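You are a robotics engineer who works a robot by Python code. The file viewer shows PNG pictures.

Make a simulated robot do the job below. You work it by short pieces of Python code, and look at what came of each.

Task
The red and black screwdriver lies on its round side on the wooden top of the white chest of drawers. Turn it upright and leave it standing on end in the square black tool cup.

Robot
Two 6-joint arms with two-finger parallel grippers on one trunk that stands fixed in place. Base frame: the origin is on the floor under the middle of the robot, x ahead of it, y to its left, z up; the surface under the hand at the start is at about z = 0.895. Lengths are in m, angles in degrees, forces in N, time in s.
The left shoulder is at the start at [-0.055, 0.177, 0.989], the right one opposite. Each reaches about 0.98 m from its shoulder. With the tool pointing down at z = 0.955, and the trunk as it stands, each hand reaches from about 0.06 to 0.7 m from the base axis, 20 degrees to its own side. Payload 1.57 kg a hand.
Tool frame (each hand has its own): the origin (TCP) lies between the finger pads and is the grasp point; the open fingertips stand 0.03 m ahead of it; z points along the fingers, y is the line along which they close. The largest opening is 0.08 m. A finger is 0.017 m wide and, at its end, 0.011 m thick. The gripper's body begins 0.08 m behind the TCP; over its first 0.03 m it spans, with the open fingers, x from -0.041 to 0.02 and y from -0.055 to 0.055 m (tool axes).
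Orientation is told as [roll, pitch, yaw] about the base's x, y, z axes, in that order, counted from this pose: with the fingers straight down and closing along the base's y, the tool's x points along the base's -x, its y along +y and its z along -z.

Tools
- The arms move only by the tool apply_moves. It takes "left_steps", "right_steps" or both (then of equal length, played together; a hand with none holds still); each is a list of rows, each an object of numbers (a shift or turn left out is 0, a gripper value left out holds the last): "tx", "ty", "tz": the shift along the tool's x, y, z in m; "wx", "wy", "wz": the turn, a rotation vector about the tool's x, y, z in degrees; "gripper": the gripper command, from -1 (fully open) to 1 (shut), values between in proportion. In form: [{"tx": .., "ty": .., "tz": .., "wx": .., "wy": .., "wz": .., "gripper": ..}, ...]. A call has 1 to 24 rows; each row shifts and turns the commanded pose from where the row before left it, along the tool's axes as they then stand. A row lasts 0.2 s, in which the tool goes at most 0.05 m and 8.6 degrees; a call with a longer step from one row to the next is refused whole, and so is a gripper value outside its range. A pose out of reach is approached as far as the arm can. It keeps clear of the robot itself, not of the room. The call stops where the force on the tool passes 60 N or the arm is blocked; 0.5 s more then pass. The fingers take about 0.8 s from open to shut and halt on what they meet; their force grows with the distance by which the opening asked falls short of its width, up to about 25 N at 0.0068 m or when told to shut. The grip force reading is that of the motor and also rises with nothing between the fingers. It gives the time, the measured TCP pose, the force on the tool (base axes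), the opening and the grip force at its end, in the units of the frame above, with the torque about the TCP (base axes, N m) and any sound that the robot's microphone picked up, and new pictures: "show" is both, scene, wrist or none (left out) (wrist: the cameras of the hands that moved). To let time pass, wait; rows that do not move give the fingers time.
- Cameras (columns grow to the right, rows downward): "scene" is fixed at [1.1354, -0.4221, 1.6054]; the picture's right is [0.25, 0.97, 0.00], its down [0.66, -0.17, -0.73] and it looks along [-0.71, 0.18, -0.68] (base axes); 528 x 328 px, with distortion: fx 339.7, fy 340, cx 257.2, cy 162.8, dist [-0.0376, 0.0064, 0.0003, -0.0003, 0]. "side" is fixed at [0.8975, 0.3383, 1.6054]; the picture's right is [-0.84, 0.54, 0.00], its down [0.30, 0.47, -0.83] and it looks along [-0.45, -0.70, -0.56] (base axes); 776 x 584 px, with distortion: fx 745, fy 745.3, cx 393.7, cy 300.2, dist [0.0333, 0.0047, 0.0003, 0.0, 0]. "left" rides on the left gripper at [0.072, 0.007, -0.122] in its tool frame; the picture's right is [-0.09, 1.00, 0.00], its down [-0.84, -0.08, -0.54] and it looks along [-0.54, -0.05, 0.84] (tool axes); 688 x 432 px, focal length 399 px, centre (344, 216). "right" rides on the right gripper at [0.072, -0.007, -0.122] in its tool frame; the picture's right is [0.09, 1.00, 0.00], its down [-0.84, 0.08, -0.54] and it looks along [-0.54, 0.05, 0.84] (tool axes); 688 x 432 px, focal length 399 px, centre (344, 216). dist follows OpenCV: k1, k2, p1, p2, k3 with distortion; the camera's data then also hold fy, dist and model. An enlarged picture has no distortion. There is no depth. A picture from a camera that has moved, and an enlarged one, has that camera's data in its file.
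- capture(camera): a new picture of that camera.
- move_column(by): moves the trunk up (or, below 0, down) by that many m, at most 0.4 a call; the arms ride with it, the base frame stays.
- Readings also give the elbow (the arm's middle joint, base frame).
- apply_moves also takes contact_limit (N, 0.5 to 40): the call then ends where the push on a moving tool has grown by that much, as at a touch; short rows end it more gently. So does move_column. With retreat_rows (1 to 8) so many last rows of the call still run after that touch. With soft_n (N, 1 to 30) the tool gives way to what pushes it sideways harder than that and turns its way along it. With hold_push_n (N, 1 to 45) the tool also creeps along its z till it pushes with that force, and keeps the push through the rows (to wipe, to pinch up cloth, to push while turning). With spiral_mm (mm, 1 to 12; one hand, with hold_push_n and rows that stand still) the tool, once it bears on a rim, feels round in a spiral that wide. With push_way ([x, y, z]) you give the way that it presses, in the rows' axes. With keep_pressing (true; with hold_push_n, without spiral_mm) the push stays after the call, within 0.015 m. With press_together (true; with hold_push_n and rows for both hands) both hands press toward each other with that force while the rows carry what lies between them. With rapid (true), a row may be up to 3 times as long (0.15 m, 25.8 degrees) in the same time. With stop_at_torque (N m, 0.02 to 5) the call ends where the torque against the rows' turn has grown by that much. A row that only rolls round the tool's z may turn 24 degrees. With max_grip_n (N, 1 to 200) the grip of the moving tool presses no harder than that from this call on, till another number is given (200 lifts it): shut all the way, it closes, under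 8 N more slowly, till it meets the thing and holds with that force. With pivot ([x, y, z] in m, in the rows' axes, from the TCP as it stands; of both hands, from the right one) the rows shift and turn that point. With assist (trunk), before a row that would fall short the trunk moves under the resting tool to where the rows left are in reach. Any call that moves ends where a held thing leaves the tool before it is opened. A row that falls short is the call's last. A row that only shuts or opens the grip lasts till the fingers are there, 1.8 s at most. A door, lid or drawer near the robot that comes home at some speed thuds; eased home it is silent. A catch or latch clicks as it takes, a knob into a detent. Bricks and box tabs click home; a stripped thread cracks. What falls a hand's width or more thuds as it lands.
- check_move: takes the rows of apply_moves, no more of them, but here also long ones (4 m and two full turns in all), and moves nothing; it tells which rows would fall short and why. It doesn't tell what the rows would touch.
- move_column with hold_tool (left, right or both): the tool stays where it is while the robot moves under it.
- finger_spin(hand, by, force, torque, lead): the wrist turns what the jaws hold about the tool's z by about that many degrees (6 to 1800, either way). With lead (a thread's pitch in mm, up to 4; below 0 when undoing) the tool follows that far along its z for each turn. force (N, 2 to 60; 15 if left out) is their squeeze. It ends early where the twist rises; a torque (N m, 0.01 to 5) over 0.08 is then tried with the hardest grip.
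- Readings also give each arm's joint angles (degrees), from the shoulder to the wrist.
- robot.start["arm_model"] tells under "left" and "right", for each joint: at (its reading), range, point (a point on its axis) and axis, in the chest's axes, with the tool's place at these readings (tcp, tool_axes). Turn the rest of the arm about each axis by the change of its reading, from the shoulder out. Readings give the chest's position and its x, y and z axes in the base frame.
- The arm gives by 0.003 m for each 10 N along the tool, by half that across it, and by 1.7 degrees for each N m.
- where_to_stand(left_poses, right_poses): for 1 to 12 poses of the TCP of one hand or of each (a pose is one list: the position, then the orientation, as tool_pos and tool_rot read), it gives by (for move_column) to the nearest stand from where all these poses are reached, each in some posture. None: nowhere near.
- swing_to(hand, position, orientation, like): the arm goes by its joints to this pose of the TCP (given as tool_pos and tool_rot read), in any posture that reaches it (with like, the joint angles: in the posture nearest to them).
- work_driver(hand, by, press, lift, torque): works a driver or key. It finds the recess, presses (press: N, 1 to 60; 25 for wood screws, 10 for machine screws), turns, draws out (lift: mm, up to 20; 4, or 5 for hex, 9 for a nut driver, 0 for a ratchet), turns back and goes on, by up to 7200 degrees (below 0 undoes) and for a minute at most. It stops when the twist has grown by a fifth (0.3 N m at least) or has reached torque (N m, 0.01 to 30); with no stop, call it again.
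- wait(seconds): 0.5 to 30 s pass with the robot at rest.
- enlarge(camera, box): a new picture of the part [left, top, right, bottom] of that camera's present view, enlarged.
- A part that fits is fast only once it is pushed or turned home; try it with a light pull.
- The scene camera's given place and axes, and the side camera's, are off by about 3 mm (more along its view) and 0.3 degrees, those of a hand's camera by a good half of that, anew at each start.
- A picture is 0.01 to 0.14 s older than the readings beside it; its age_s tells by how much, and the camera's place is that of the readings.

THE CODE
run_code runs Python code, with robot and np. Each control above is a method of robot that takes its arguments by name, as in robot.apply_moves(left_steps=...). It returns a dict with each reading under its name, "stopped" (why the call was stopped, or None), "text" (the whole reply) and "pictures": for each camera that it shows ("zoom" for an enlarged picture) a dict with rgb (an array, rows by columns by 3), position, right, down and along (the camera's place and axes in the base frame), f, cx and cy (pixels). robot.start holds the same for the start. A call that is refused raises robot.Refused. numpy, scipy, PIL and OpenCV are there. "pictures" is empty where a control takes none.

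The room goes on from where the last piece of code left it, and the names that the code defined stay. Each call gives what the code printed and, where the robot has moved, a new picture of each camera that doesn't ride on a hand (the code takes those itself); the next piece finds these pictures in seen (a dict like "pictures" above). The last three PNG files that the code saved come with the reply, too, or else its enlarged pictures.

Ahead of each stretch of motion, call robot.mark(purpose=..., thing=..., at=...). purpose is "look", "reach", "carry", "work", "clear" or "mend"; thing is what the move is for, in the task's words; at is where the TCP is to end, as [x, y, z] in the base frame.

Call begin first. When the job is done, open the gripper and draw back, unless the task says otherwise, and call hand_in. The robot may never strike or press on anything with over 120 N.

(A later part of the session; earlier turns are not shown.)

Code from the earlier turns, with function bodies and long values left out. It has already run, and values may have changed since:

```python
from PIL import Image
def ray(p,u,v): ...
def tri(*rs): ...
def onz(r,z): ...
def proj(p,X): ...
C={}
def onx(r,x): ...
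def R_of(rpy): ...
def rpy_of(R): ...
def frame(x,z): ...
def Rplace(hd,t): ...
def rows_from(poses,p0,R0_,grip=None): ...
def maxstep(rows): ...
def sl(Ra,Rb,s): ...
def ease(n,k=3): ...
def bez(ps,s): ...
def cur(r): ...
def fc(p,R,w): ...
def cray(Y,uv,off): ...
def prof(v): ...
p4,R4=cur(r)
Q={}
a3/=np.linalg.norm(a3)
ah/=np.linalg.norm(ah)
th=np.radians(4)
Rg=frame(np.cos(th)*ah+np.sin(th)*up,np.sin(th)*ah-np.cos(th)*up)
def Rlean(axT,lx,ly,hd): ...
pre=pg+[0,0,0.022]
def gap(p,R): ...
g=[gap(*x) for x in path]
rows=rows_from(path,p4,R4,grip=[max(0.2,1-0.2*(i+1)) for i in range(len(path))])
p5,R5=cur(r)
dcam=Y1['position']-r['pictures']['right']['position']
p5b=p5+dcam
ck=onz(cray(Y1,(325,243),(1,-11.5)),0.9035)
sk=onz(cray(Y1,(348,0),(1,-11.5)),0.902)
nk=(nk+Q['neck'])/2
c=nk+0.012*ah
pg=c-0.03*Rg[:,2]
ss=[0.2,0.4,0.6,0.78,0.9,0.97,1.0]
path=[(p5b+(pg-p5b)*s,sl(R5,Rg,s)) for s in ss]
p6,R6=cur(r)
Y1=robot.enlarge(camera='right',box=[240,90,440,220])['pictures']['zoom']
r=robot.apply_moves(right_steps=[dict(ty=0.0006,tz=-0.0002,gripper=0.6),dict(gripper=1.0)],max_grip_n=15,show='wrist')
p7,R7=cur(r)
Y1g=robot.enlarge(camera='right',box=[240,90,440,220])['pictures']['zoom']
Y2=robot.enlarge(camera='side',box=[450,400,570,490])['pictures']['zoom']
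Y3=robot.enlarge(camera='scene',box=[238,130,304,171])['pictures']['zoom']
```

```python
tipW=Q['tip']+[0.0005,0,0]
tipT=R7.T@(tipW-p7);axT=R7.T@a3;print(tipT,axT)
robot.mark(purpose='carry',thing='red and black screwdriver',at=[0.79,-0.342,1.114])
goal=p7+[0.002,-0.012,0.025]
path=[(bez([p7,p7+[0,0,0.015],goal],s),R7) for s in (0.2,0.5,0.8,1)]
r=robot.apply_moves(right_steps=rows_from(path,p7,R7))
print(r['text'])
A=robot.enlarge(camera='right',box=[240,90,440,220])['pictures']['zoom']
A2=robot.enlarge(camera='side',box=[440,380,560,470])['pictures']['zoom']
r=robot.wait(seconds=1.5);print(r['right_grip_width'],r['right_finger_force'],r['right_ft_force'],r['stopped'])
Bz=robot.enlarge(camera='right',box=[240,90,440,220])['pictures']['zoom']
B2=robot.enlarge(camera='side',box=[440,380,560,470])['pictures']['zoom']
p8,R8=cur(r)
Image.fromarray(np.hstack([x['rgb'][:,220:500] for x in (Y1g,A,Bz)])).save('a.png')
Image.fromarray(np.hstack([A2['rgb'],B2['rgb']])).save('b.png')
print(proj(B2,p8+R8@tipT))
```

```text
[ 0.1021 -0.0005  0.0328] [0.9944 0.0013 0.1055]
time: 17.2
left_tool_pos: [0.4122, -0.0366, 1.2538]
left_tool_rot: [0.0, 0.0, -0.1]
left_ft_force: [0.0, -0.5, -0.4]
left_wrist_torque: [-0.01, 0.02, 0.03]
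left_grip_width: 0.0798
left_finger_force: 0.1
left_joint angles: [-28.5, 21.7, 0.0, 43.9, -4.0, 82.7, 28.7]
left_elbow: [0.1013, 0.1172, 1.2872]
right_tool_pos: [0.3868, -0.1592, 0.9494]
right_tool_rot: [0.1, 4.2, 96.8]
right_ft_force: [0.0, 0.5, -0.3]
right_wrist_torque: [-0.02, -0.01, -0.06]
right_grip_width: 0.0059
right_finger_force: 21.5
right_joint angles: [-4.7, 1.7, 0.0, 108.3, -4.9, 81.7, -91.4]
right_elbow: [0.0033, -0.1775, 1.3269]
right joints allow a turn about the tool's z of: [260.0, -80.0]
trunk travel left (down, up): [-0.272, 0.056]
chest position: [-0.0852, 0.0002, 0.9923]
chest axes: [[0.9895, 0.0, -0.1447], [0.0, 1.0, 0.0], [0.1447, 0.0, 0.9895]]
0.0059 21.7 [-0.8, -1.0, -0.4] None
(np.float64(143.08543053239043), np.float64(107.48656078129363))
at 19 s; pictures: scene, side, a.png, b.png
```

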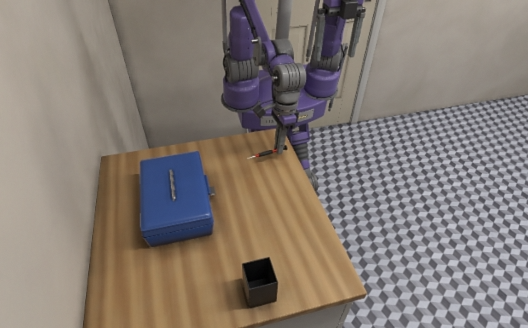

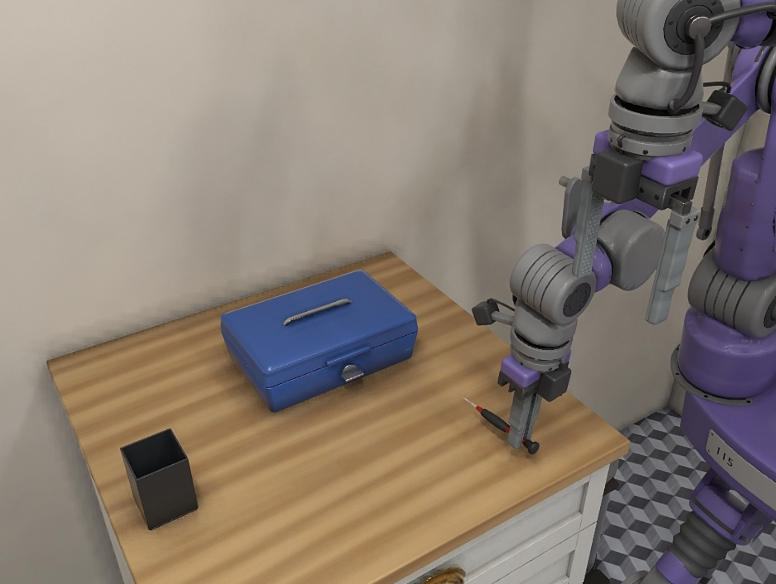

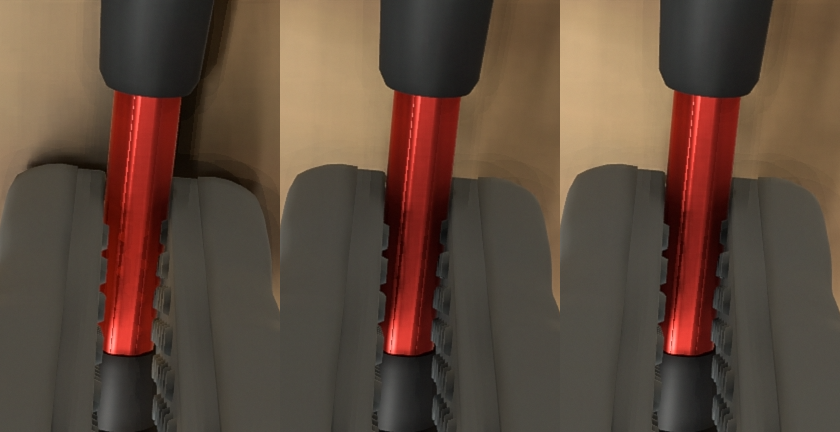

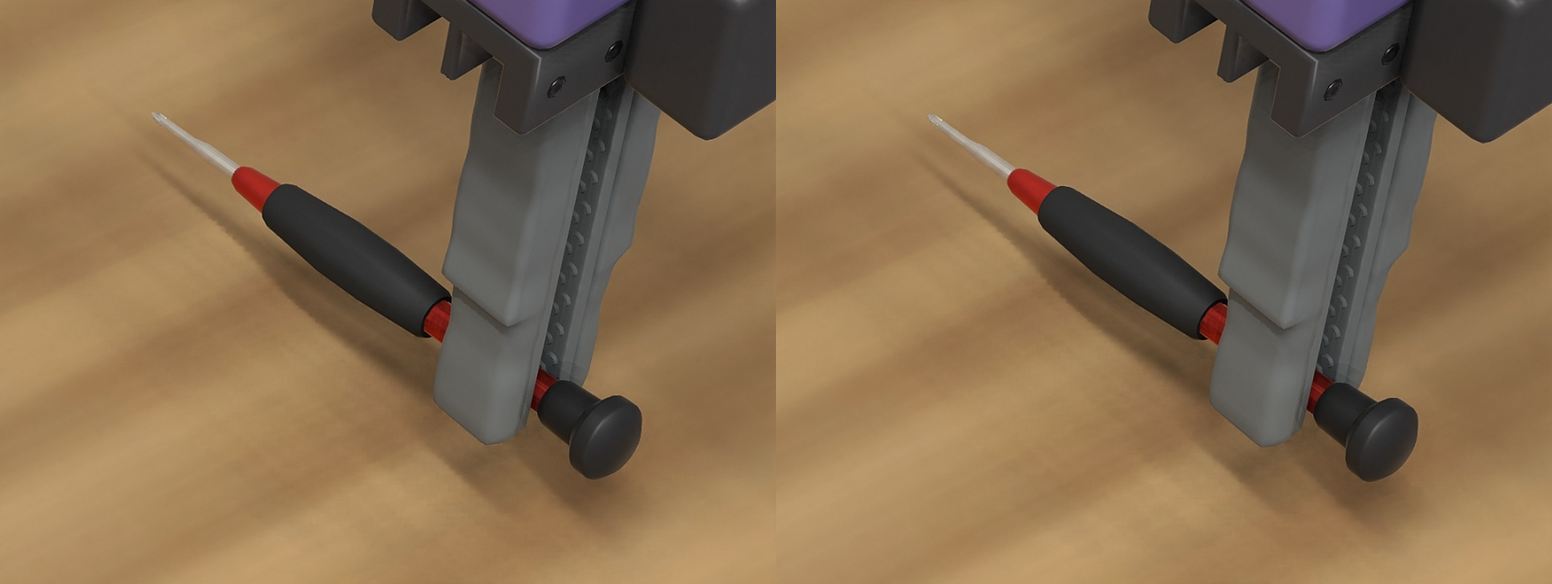

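```python
lx,ly=10,-7
Rp=Rlean(axT,lx,ly,-10)
tipf=np.array([0.7985+0.020-0.083*np.tan(np.radians(lx)),-0.3295-0.020-0.083*np.tan(np.radians(ly)),0.898])
pf=tipf-Rp@tipT;pp=pf+[0,0,0.108]
sp=prof([0.3,0.6,0.85]+[1]*16+[0.9,0.75,0.55,0.35,0.15])
sr=prof([0.3,0.6,0.85]+[1]*16+[0.8,0.6,0.4,0.25,0.1])
ctrl=[p8,p8+[0.03,-0.05,0.075],pp+[-0.2,0.05,0.02],pp]
path=[(bez(ctrl,s),sl(R8,Rp,q)) for s,q in zip(sp,sr)]
rows=rows_from(path,p8,R8);print(maxstep(rows))
for p,R in path: print(p.round(3),'tip',(p+R@tipT).round(3),'cam',(p+R@[0.072,-0.007,-0.122]).round(3),'wrist',(p-0.22*R[:,2]).round(3),gap(p,R))
ck=robot.check_move(right_steps=rows)['text'];print(ck)
tips=np.array([p+R@tipT for p,R in path])
ok=('every row' in ck) and min(gap(*x) for x in path)>0.02 and tips[:,1].min()>-0.365 and tips[:,2].min()>0.92 and tips[tips[:,0]>0.74][:,2].min()>1.0
print(ok)
if ok:
    robot.mark(purpose='carry',thing='red and black screwdriver',at=[float(x) for x in pp])
    r=robot.apply_moves(right_steps=rows,show='wrist')
    print(r['text'])
    p9,R9=cur(r);W9=r['pictures']['right']
    print(pp,'tip',p9+R9@tipT,'axis',R9@axT)
    Image.fromarray(W9['rgb']).save('a.png')
```

```text
(np.float64(0.02955680409763755), np.float64(6.401414481196666))
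[ 0.388 -0.161  0.952] tip [ 0.399 -0.264  0.926] cam [ 0.399 -0.225  1.078] wrist [ 0.384 -0.149  1.172] 0.031
[ 0.392 -0.166  0.959] tip [ 0.399 -0.268  0.929] cam [ 0.396 -0.234  1.083] wrist [ 0.381 -0.16   1.179] 0.039
[ 0.398 -0.173  0.969] tip [ 0.399 -0.274  0.934] cam [ 0.391 -0.247  1.09 ] wrist [ 0.377 -0.177  1.188] 0.053
[ 0.407 -0.181  0.981] tip [ 0.402 -0.28   0.94 ] cam [ 0.388 -0.261  1.096] wrist [ 0.373 -0.195  1.198] 0.071
[ 0.418 -0.19   0.993] tip [ 0.408 -0.286  0.946] cam [ 0.386 -0.274  1.102] wrist [ 0.371 -0.213  1.207] 0.089
[ 0.431 -0.199  1.005] tip [ 0.416 -0.291  0.952] cam [ 0.387 -0.286  1.107] wrist [ 0.371 -0.23   1.214] 0.106
[ 0.446 -0.209  1.017] tip [ 0.426 -0.296  0.958] cam [ 0.389 -0.297  1.112] wrist [ 0.372 -0.246  1.221] 0.122
[ 0.462 -0.218  1.029] tip [ 0.439 -0.301  0.964] cam [ 0.393 -0.307  1.115] wrist [ 0.374 -0.26   1.226] 0.136
[ 0.48  -0.228  1.04 ] tip [ 0.454 -0.305  0.97 ] cam [ 0.4   -0.316  1.118] wrist [ 0.378 -0.274  1.23 ] 0.15
[ 0.499 -0.238  1.051] tip [ 0.471 -0.309  0.975] cam [ 0.408 -0.323  1.119] wrist [ 0.384 -0.285  1.233] 0.161
[ 0.52  -0.249  1.062] tip [ 0.491 -0.312  0.981] cam [ 0.419 -0.329  1.12 ] wrist [ 0.391 -0.296  1.234] 0.172
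[ 0.542 -0.259  1.072] tip [ 0.512 -0.315  0.986] cam [ 0.432 -0.334  1.12 ] wrist [ 0.401 -0.305  1.234] 0.181
[ 0.565 -0.269  1.081] tip [ 0.536 -0.318  0.99 ] cam [ 0.447 -0.337  1.119] wrist [ 0.412 -0.312  1.233] 0.188
[ 0.589 -0.279  1.089] tip [ 0.561 -0.321  0.995] cam [ 0.464 -0.34   1.117] wrist [ 0.425 -0.317  1.23 ] 0.193
[ 0.614 -0.289  1.097] tip [ 0.589 -0.323  0.998] cam [ 0.483 -0.341  1.115] wrist [ 0.44  -0.321  1.227] 0.197
[ 0.64  -0.299  1.103] tip [ 0.618 -0.325  1.002] cam [ 0.505 -0.34   1.111] wrist [ 0.457 -0.324  1.222] 0.2
[ 0.667 -0.308  1.108] tip [ 0.648 -0.327  1.004] cam [ 0.529 -0.339  1.107] wrist [ 0.476 -0.325  1.216] 0.201
[ 0.695 -0.317  1.112] tip [ 0.68  -0.329  1.006] cam [ 0.555 -0.337  1.102] wrist [ 0.497 -0.324  1.209] 0.2
[ 0.723 -0.326  1.114] tip [ 0.713 -0.331  1.008] cam [ 0.582 -0.334  1.096] wrist [ 0.52  -0.322  1.2  ] 0.198
[ 0.749 -0.334  1.115] tip [ 0.743 -0.334  1.008] cam [ 0.609 -0.331  1.091] wrist [ 0.543 -0.32   1.193] 0.196
[ 0.77  -0.34   1.115] tip [ 0.769 -0.336  1.008] cam [ 0.632 -0.33   1.086] wrist [ 0.563 -0.319  1.186] 0.195
[ 0.786 -0.344  1.114] tip [ 0.787 -0.338  1.007] cam [ 0.649 -0.329  1.083] wrist [ 0.579 -0.318  1.182] 0.194
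[ 0.796 -0.347  1.113] tip [ 0.799 -0.339  1.006] cam [ 0.66  -0.328  1.08 ] wrist [ 0.588 -0.317  1.178] 0.194
[ 0.801 -0.348  1.113] tip [ 0.804 -0.339  1.006] cam [ 0.665 -0.328  1.079] wrist [ 0.593 -0.317  1.177] 0.193
every row is in reach
True
time: 23.7
left_tool_pos: [0.4123, -0.0366, 1.2538]
left_tool_rot: [0.0, 0.0, -0.1]
left_ft_force: [0.3, -0.5, -1.1]
left_wrist_torque: [0.05, 0.03, 0.03]
left_grip_width: 0.0798
left_finger_force: 0.1
left_joint angles: [-28.5, 21.7, 0.0, 43.9, -4.0, 82.7, 28.7]
left_elbow: [0.1013, 0.1172, 1.2872]
right_tool_pos: [0.8015, -0.3464, 1.1133]
right_tool_rot: [16.7, -72.1, -25.5]
right_ft_force: [0.4, 0.5, -0.1]
right_wrist_torque: [0.02, -0.03, -0.01]
right_grip_width: 0.0059
right_finger_force: 22.3
right_joint angles: [12.9, 38.5, 0.0, 87.6, 29.6, 10.2, -23.6]
right_elbow: [0.1916, -0.2264, 1.2238]
right joints allow a turn about the tool's z of: [200.0, -150.0]
trunk travel left (down, up): [-0.272, 0.056]
chest position: [-0.0852, 0.0002, 0.9923]
chest axes: [[0.9895, 0.0, -0.1448], [0.0, 1.0, 0.0001], [0.1448, -0.0001, 0.9895]]
[ 0.8009 -0.3479  1.1129] tip [ 0.8041 -0.3378  1.0064] axis [-0.1758  0.1188 -0.9772]
at 24 s; pictures: scene, side, a.png
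```

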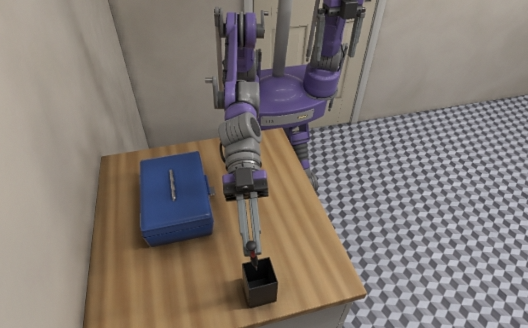

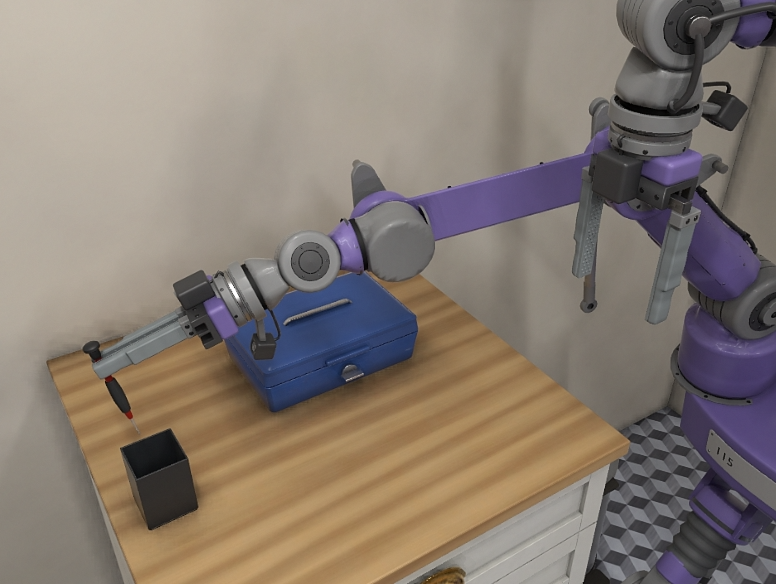

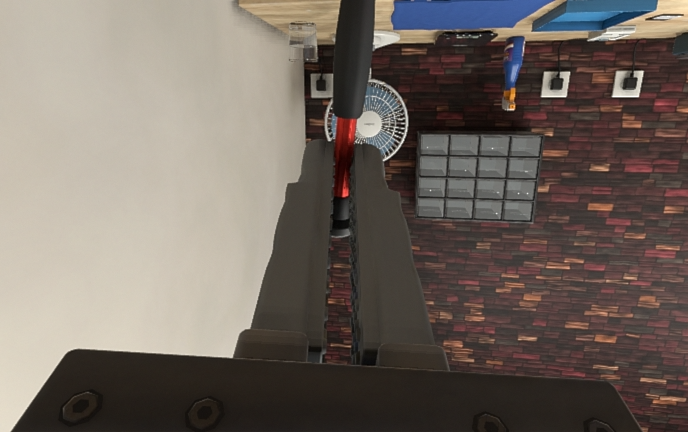

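```python
Y2=robot.enlarge(camera='side',box=[40,330,240,490])['pictures']['zoom']
Y3=robot.enlarge(camera='scene',box=[205,232,315,310])['pictures']['zoom']
Image.fromarray(Y2['rgb']).save('a.png')
Image.fromarray(Y3['rgb']).resize((1056,656),Image.LANCZOS).save('b.png')
for n,Y,k in (('side',Y2,1),('scene',Y3,2)):
    print(n,[np.round(np.array(proj(Y,p9+R9@(tipT-axT*s)))*k,1) for s in (0,0.0266,0.127)],{a_:np.round(np.array(proj(Y,b_))*k,1).tolist() for a_,b_ in C.items()})
```

```text
side [array([387.5, 374.9]), array([353.1, 312.5]), array([211.7,  56.5])] {'near-right': [495.1, 358.7], 'near-left': [559.6, 469.0], 'far-left': [370.6, 547.1], 'far-right': [313.8, 430.6]}
scene [array([496.8, 308.2]), array([488.2, 269.8]), array([449.7,  97.8])] {'near-right': [376.1, 259.5], 'near-left': [604.5, 204.4], 'far-left': [676.0, 418.3], 'far-right': [434.8, 480.5]}
at 24 s; pictures: a.png, b.png
```

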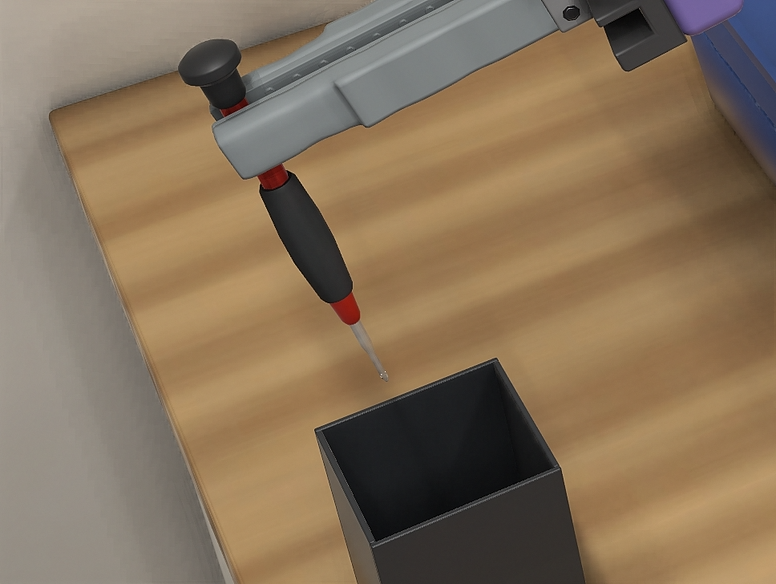

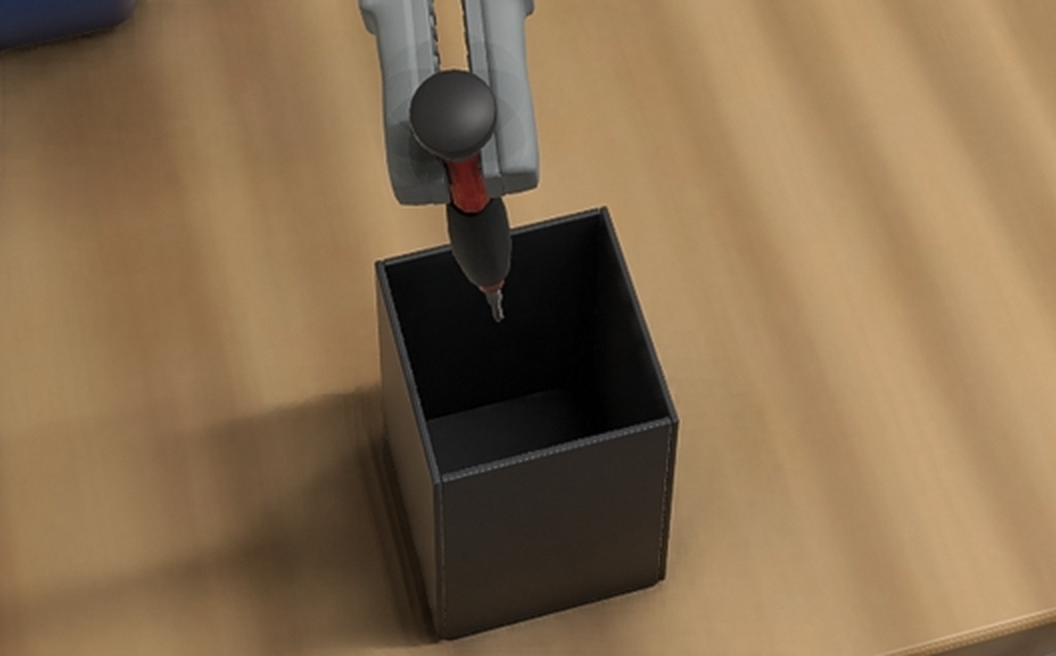

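```python
t_,e1=tri(ray(Y2,386,381),ray(Y3,501/2,322/2));c_,e2=tri(ray(Y2,209,63),ray(Y3,454/2,113/2))
print(t_,e1,c_,e2,np.linalg.norm(t_-c_))
cc={}
for k,u,v in (('nr',(497,358),(376,261)),('nl',(562,468),(605,207)),('fl',(372,547),(678,420)),('fr',(315,430),(436,484))):
    cc[k],e=tri(ray(Y2,*u),ray(Y3,v[0]/2,v[1]/2));print(k,cc[k],e)
ctr=np.mean(list(cc.values()),0);ax=(t_-c_)/np.linalg.norm(t_-c_)
off=p9+R9@tipT-t_;print('ctr',ctr,'axis',ax,'robot minus cameras',off)
floor=0.894
L_=(ctr[2]-floor)/-ax[2]
want=ctr+[0.020,-0.020,0]+ax*L_
D=want-t_;print('tip goal (camera frame)',want,'shift',D,L_)
for w in (0.006,0.02,0.03):
    print(w,min((p9+D-off+R9@np.array([0.0085,sy*(w/2+0.011),0.03]))[2] for sy in(1,-1))-ctr[2])
path=[(p9+D*s,R9) for s in (0.25,0.5,0.75,1,1.05)]
print(robot.check_move(right_steps=rows_from(path,p9,R9))['text'])
```

```text
[ 0.8057 -0.3375  1.004 ] [0.0007, 0.0007] [ 0.8281 -0.3526  1.1285] [0.0005, 0.0005] 0.1273371688446127
nr [ 0.7672 -0.3594  0.9766] [0.0004, 0.0004]
nl [ 0.7666 -0.3003  0.9765] [0.0006, 0.0006]
fl [ 0.8265 -0.2995  0.9773] [0.0004, 0.0004]
fr [ 0.8271 -0.3586  0.9768] [0.0006, 0.0006]
ctr [ 0.7969 -0.3294  0.9768] axis [-0.1761  0.119  -0.9771] robot minus cameras [-0.0016 -0.0003  0.0024]
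tip goal (camera frame) [ 0.8019 -0.3394  0.894 ] shift [-0.0037 -0.0019 -0.11  ] 0.08473959365417724
0.006 0.005918736515059475
0.02 0.0053004814127680655
0.03 0.004858870625417011
every row is in reach
at 24 s; pictures: scene, side
```

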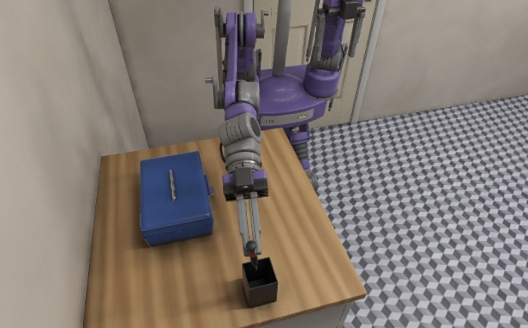

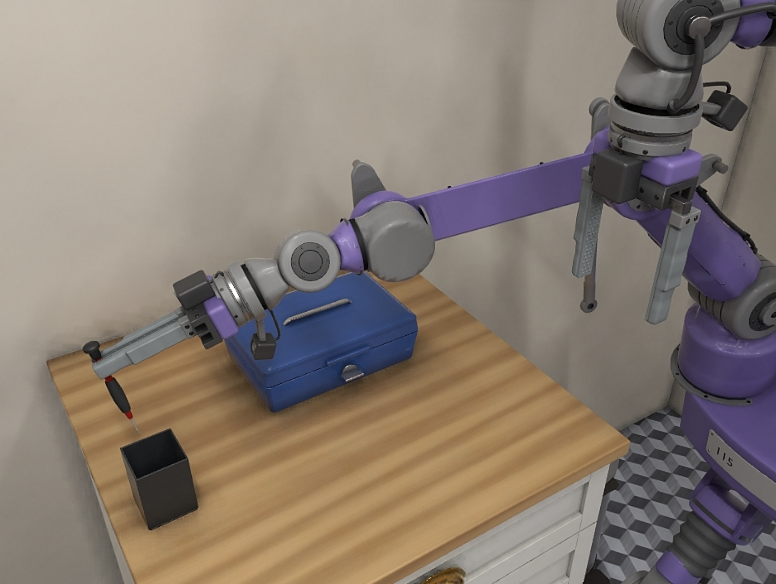

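```python
pf=p9+D
robot.mark(purpose='carry',thing='red and black screwdriver',at=[float(x) for x in pf])
pm=pf+[0,0,0.014]
ss=prof([0.5,1,1,1,0.8,0.5])
path=[(np.array([*(p9+(pm-p9)*min(1,s*1.6))[:2],(p9+(pm-p9)*s)[2]]),R9) for s in ss]
r=robot.apply_moves(right_steps=rows_from(path,p9,R9))
pa,Ra=cur(r);print(r['stopped'],pa,pm,r['right_ft_force'],r['right_grip_width'])
if r['stopped'] is None:
    end=pf+[0,0,-0.003]
    ss=[0.22,0.44,0.62,0.76,0.88,1]
    path=[(np.array([*(pa+(end-pa)*min(1,s*2))[:2],(pa+(end-pa)*s)[2]]),Ra) for s in ss]
    r=robot.apply_moves(right_steps=rows_from(path,pa,Ra),contact_limit=2.5)
    print(r['text'])
p10,R10=cur(r);print(pf,'tip',p10+R10@tipT,R10@axT)
Y2=robot.enlarge(camera='side',box=[70,385,270,545])['pictures']['zoom']
Y3=robot.enlarge(camera='scene',box=[205,238,315,316])['pictures']['zoom']
Image.fromarray(Y2['rgb']).save('a.png')
Image.fromarray(Y3['rgb']).resize((1056,656),Image.LANCZOS).save('b.png')
Image.fromarray(robot.capture(camera='right')['pictures']['right']['rgb']).save('c.png')
```

```text
None [ 0.7979 -0.3489  1.0168] [ 0.7978 -0.3483  1.0173] [0.1, -0.5, 0.7] 0.0059
time: 27.3
left_tool_pos: [0.4121, -0.0365, 1.2538]
left_tool_rot: [0.0, 0.0, -0.1]
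left_ft_force: [-0.1, -0.1, 0.4]
left_wrist_torque: [0.0, 0.02, 0.01]
left_grip_width: 0.0798
left_finger_force: 0.1
left_joint angles: [-28.5, 21.7, 0.0, 43.9, -4.0, 82.7, 28.7]
left_elbow: [0.1013, 0.1172, 1.2872]
right_tool_pos: [0.7974, -0.3476, 1.0035]
right_tool_rot: [16.5, -72.1, -25.4]
right_ft_force: [-0.1, 0.3, 0.0]
right_wrist_torque: [0.01, -0.03, -0.01]
right_grip_width: 0.0059
right_finger_force: 21.9
right_joint angles: [12.8, 43.3, 0.0, 104.2, 29.3, 10.1, -23.2]
right_elbow: [0.209, -0.2302, 1.2039]
right joints allow a turn about the tool's z of: [190.0, -150.0]
trunk travel left (down, up): [-0.272, 0.056]
chest position: [-0.0853, 0.0002, 0.9922]
chest axes: [[0.9895, 0.0, -0.1447], [0.0, 1.0, 0.0], [0.1447, 0.0, 0.9895]]
stopped in row 6 (right hand): the force on the tool changed by as much as was asked; the commanded pose now lies on the row's line, as far along as the tool got
[ 0.7978 -0.3483  1.0033] tip [ 0.8    -0.3391  0.8966] [-0.1761  0.1182 -0.9773]
at 27 s; pictures: scene, side, a.png, b.png, c.png
```

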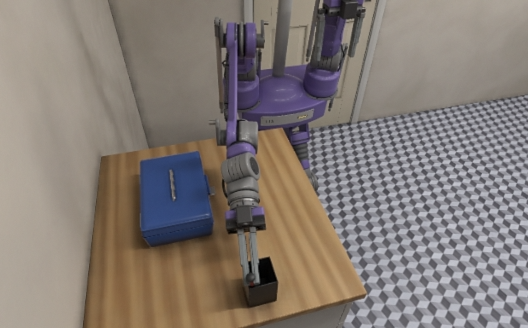

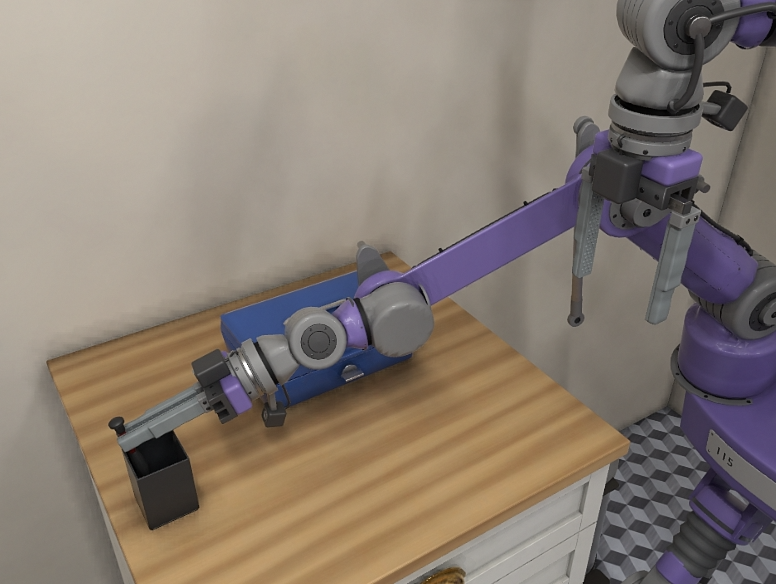

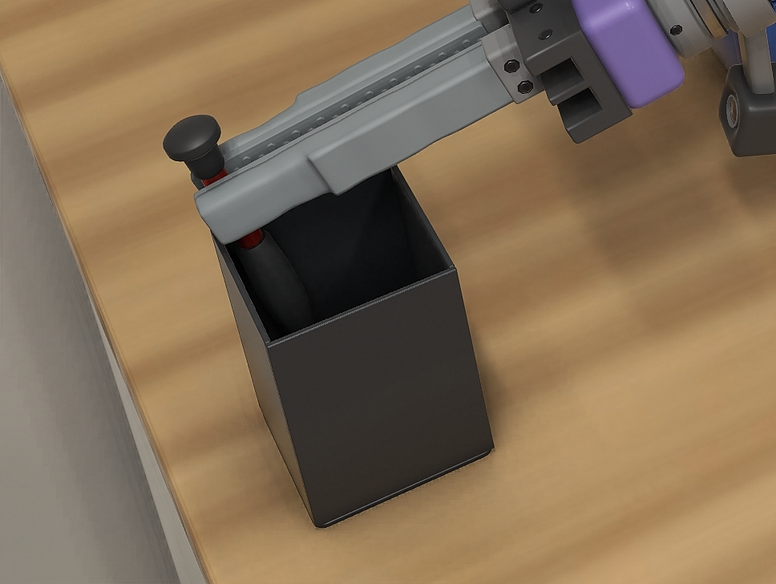

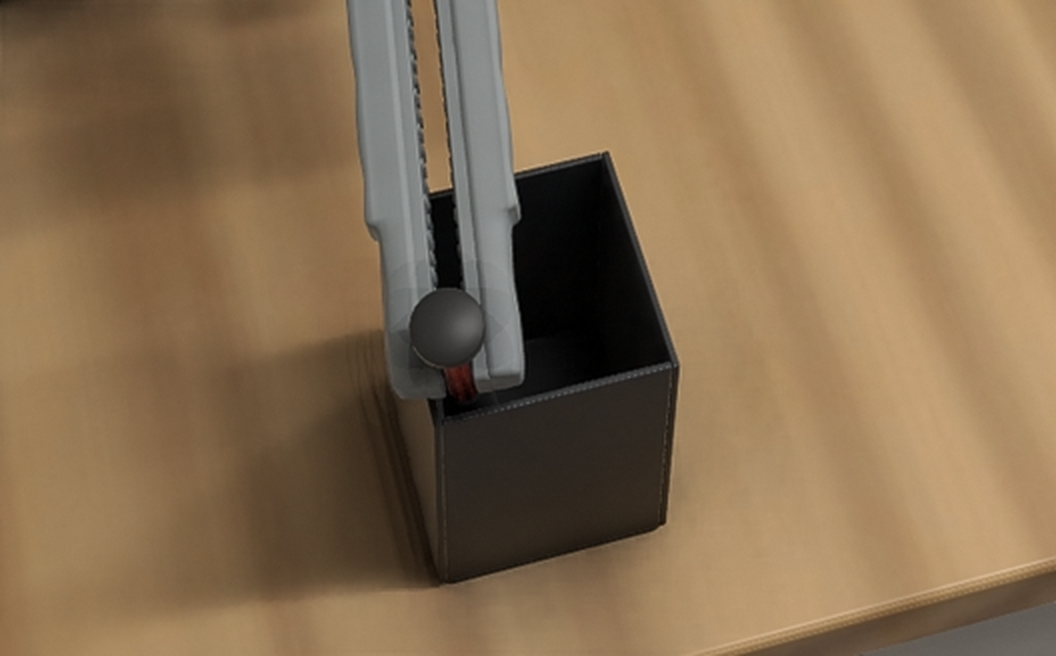

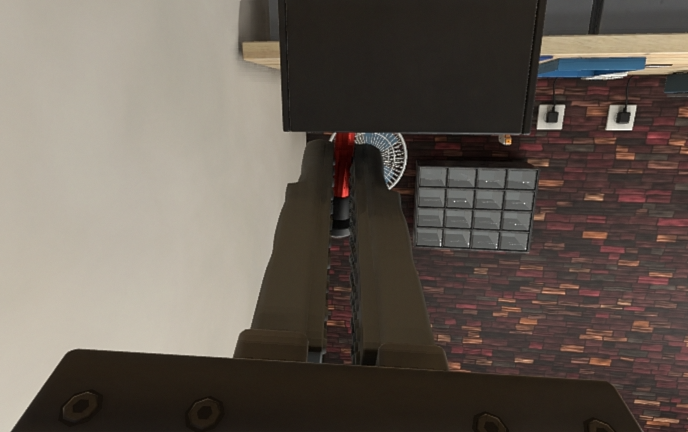

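```python
back=-R10[:,2]
goal=p10+0.12*back+[0,0,0.07]
robot.mark(purpose='clear',thing='red and black screwdriver',at=[float(x) for x in goal])
rows=[dict(gripper=0.7),dict(gripper=0.5),dict(gripper=0.25)]
ss=prof([0.3,0.6,1,1,1,1,0.7,0.35])
path=[(bez([p10,p10+0.07*back+[0,0,0.005],goal],s),R10) for s in ss]
rows+=rows_from(path,p10,R10,grip=[0.25,0.2,0.0,-0.3,-0.6,-0.9,-1,-1])
print(maxstep(rows[3:]),robot.check_move(right_steps=rows)['text'])
r=robot.apply_moves(right_steps=rows,show='wrist')
print(r['text'])
Y2=robot.enlarge(camera='side',box=[70,385,270,545])['pictures']['zoom']
Y3=robot.enlarge(camera='scene',box=[205,238,315,316])['pictures']['zoom']
Image.fromarray(Y2['rgb']).save('a.png')
Image.fromarray(Y3['rgb']).resize((1056,656),Image.LANCZOS).save('b.png')
Image.fromarray(r['pictures']['right']['rgb']).save('c.png')
```

```text
(np.float64(0.02830734187155021), np.float64(0.0)) every row is in reach
time: 30.1
left_tool_pos: [0.4121, -0.0366, 1.2538]
left_tool_rot: [0.0, 0.0, -0.1]
left_ft_force: [-0.1, 0.6, 0.2]
left_wrist_torque: [0.04, 0.02, -0.02]
left_grip_width: 0.0798
left_finger_force: 0.1
left_joint angles: [-28.5, 21.7, 0.0, 43.9, -4.0, 82.7, 28.7]
left_elbow: [0.1013, 0.1172, 1.2872]
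right_tool_pos: [0.6844, -0.3311, 1.109]
right_tool_rot: [16.3, -72.2, -25.4]
right_ft_force: [-0.8, -0.2, 0.2]
right_wrist_torque: [0.01, 0.03, 0.06]
right_grip_width: 0.0797
right_finger_force: 0.0
right_joint angles: [14.1, 17.8, 0.0, 102.3, 35.1, 10.8, -29.2]
right_elbow: [0.0952, -0.2031, 1.3]
right joints allow a turn about the tool's z of: [200.0, -150.0]
trunk travel left (down, up): [-0.272, 0.056]
chest position: [-0.0853, 0.0002, 0.9923]
chest axes: [[0.9895, 0.0, -0.1446], [0.0, 1.0, 0.0], [0.1446, 0.0, 0.9895]]
at 30 s; pictures: scene, side, a.png, b.png, c.png
```

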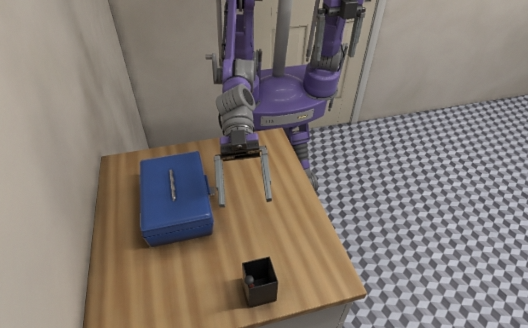

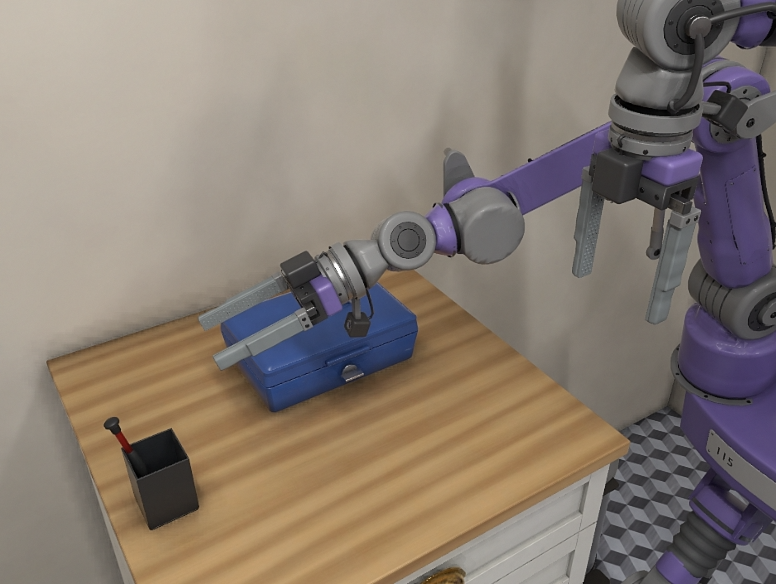

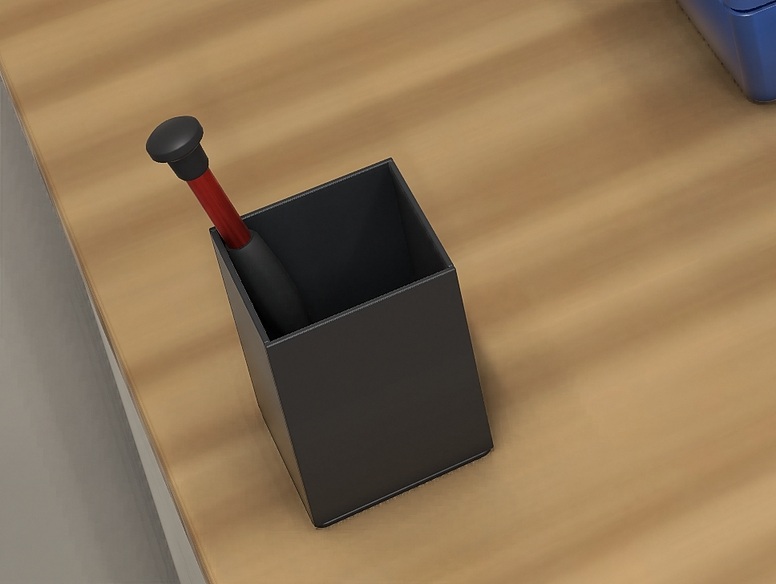

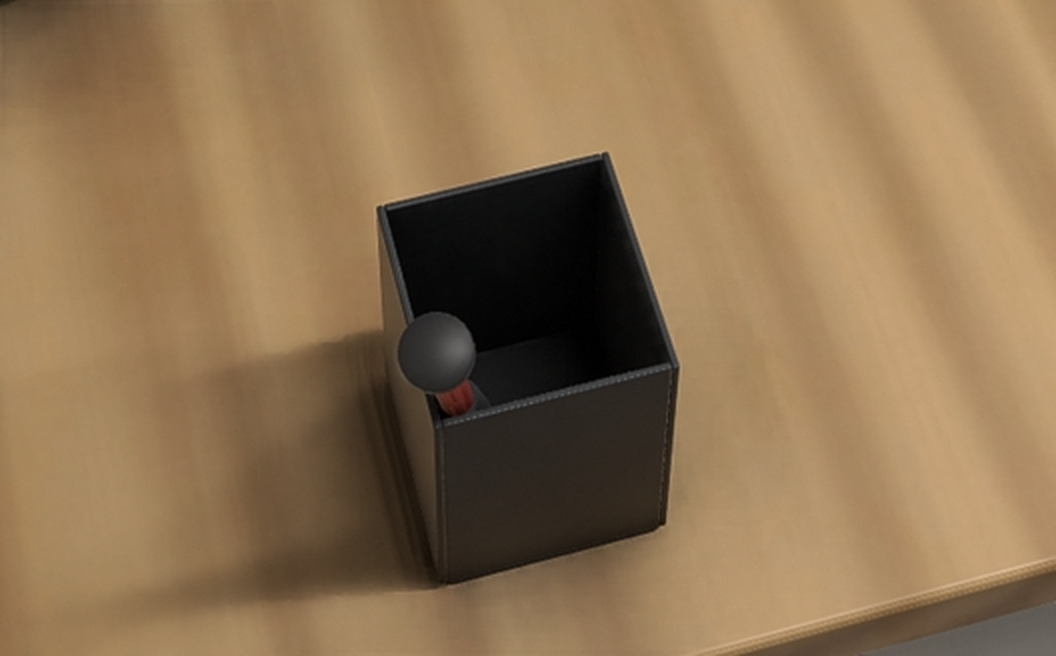

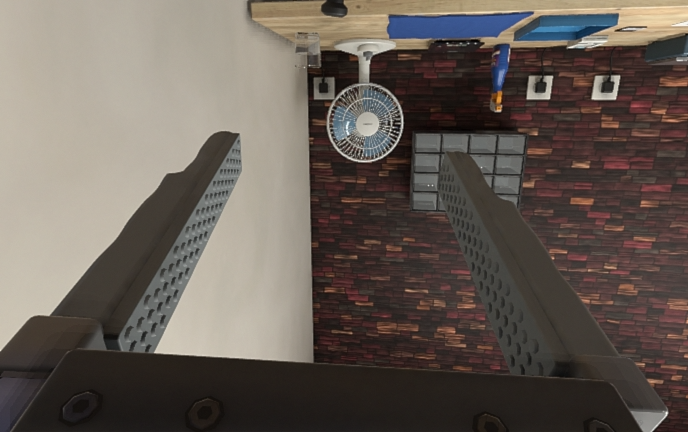

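```python
import time
c2,e=tri(ray(Y2,175,140),ray(Y3,437/2,352/2))
ax2=c2-want;print(c2,e,np.linalg.norm(ax2),'lean',np.degrees(np.arccos(ax2[2]/np.linalg.norm(ax2))))
time.sleep(3)
Y2b=robot.enlarge(camera='side',box=[70,385,270,545])['pictures']['zoom']
Image.fromarray(np.hstack([Y2['rgb'][80:400,100:480],Y2b['rgb'][80:400,100:480]])).save('a.png')
def red(Y):
    x=Y['rgb'].astype(int)[150:270,150:280];m=(x[...,0]>2*x[...,1])&(x[...,0]>60);return np.argwhere(m).mean(0)
print(red(Y2),red(Y2b))
```

```text
[ 0.8286 -0.3582  1.017 ] [0.0005, 0.0005] 0.12728181326676793 lean 14.838416758365172
[57.8536 68.9601] [57.8824 68.9821]
at 30 s; pictures: a.png
```

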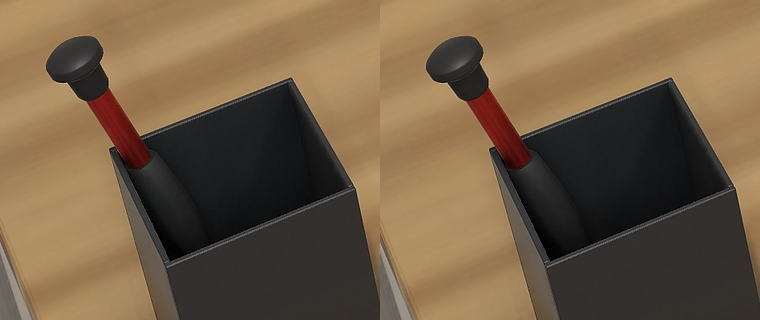

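```python
r=robot.wait(seconds=2)
Y2c=robot.enlarge(camera='side',box=[70,385,270,545])['pictures']['zoom']
print(r['time'],red(Y2),red(Y2c))
```

```text
32.1 [57.8536 68.9601] [57.8302 68.9657]
at 32 s; pictures: scene, side, 104_zoom.png
```

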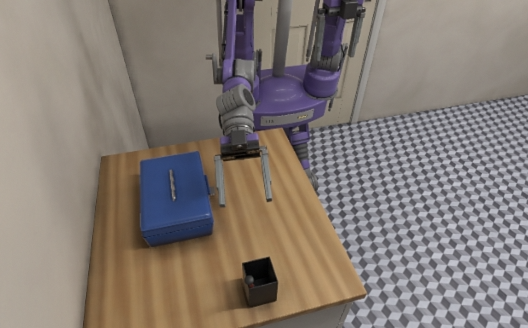

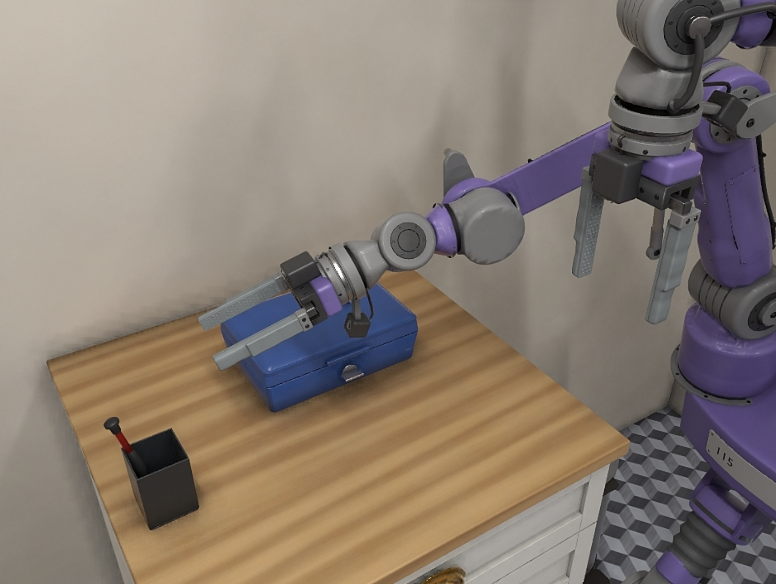

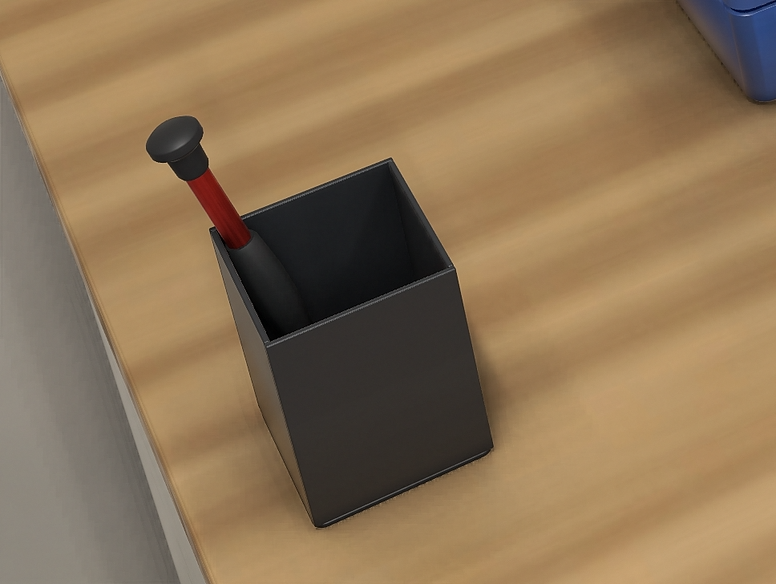

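Request:
hand_in()

```text
Handed in.
```

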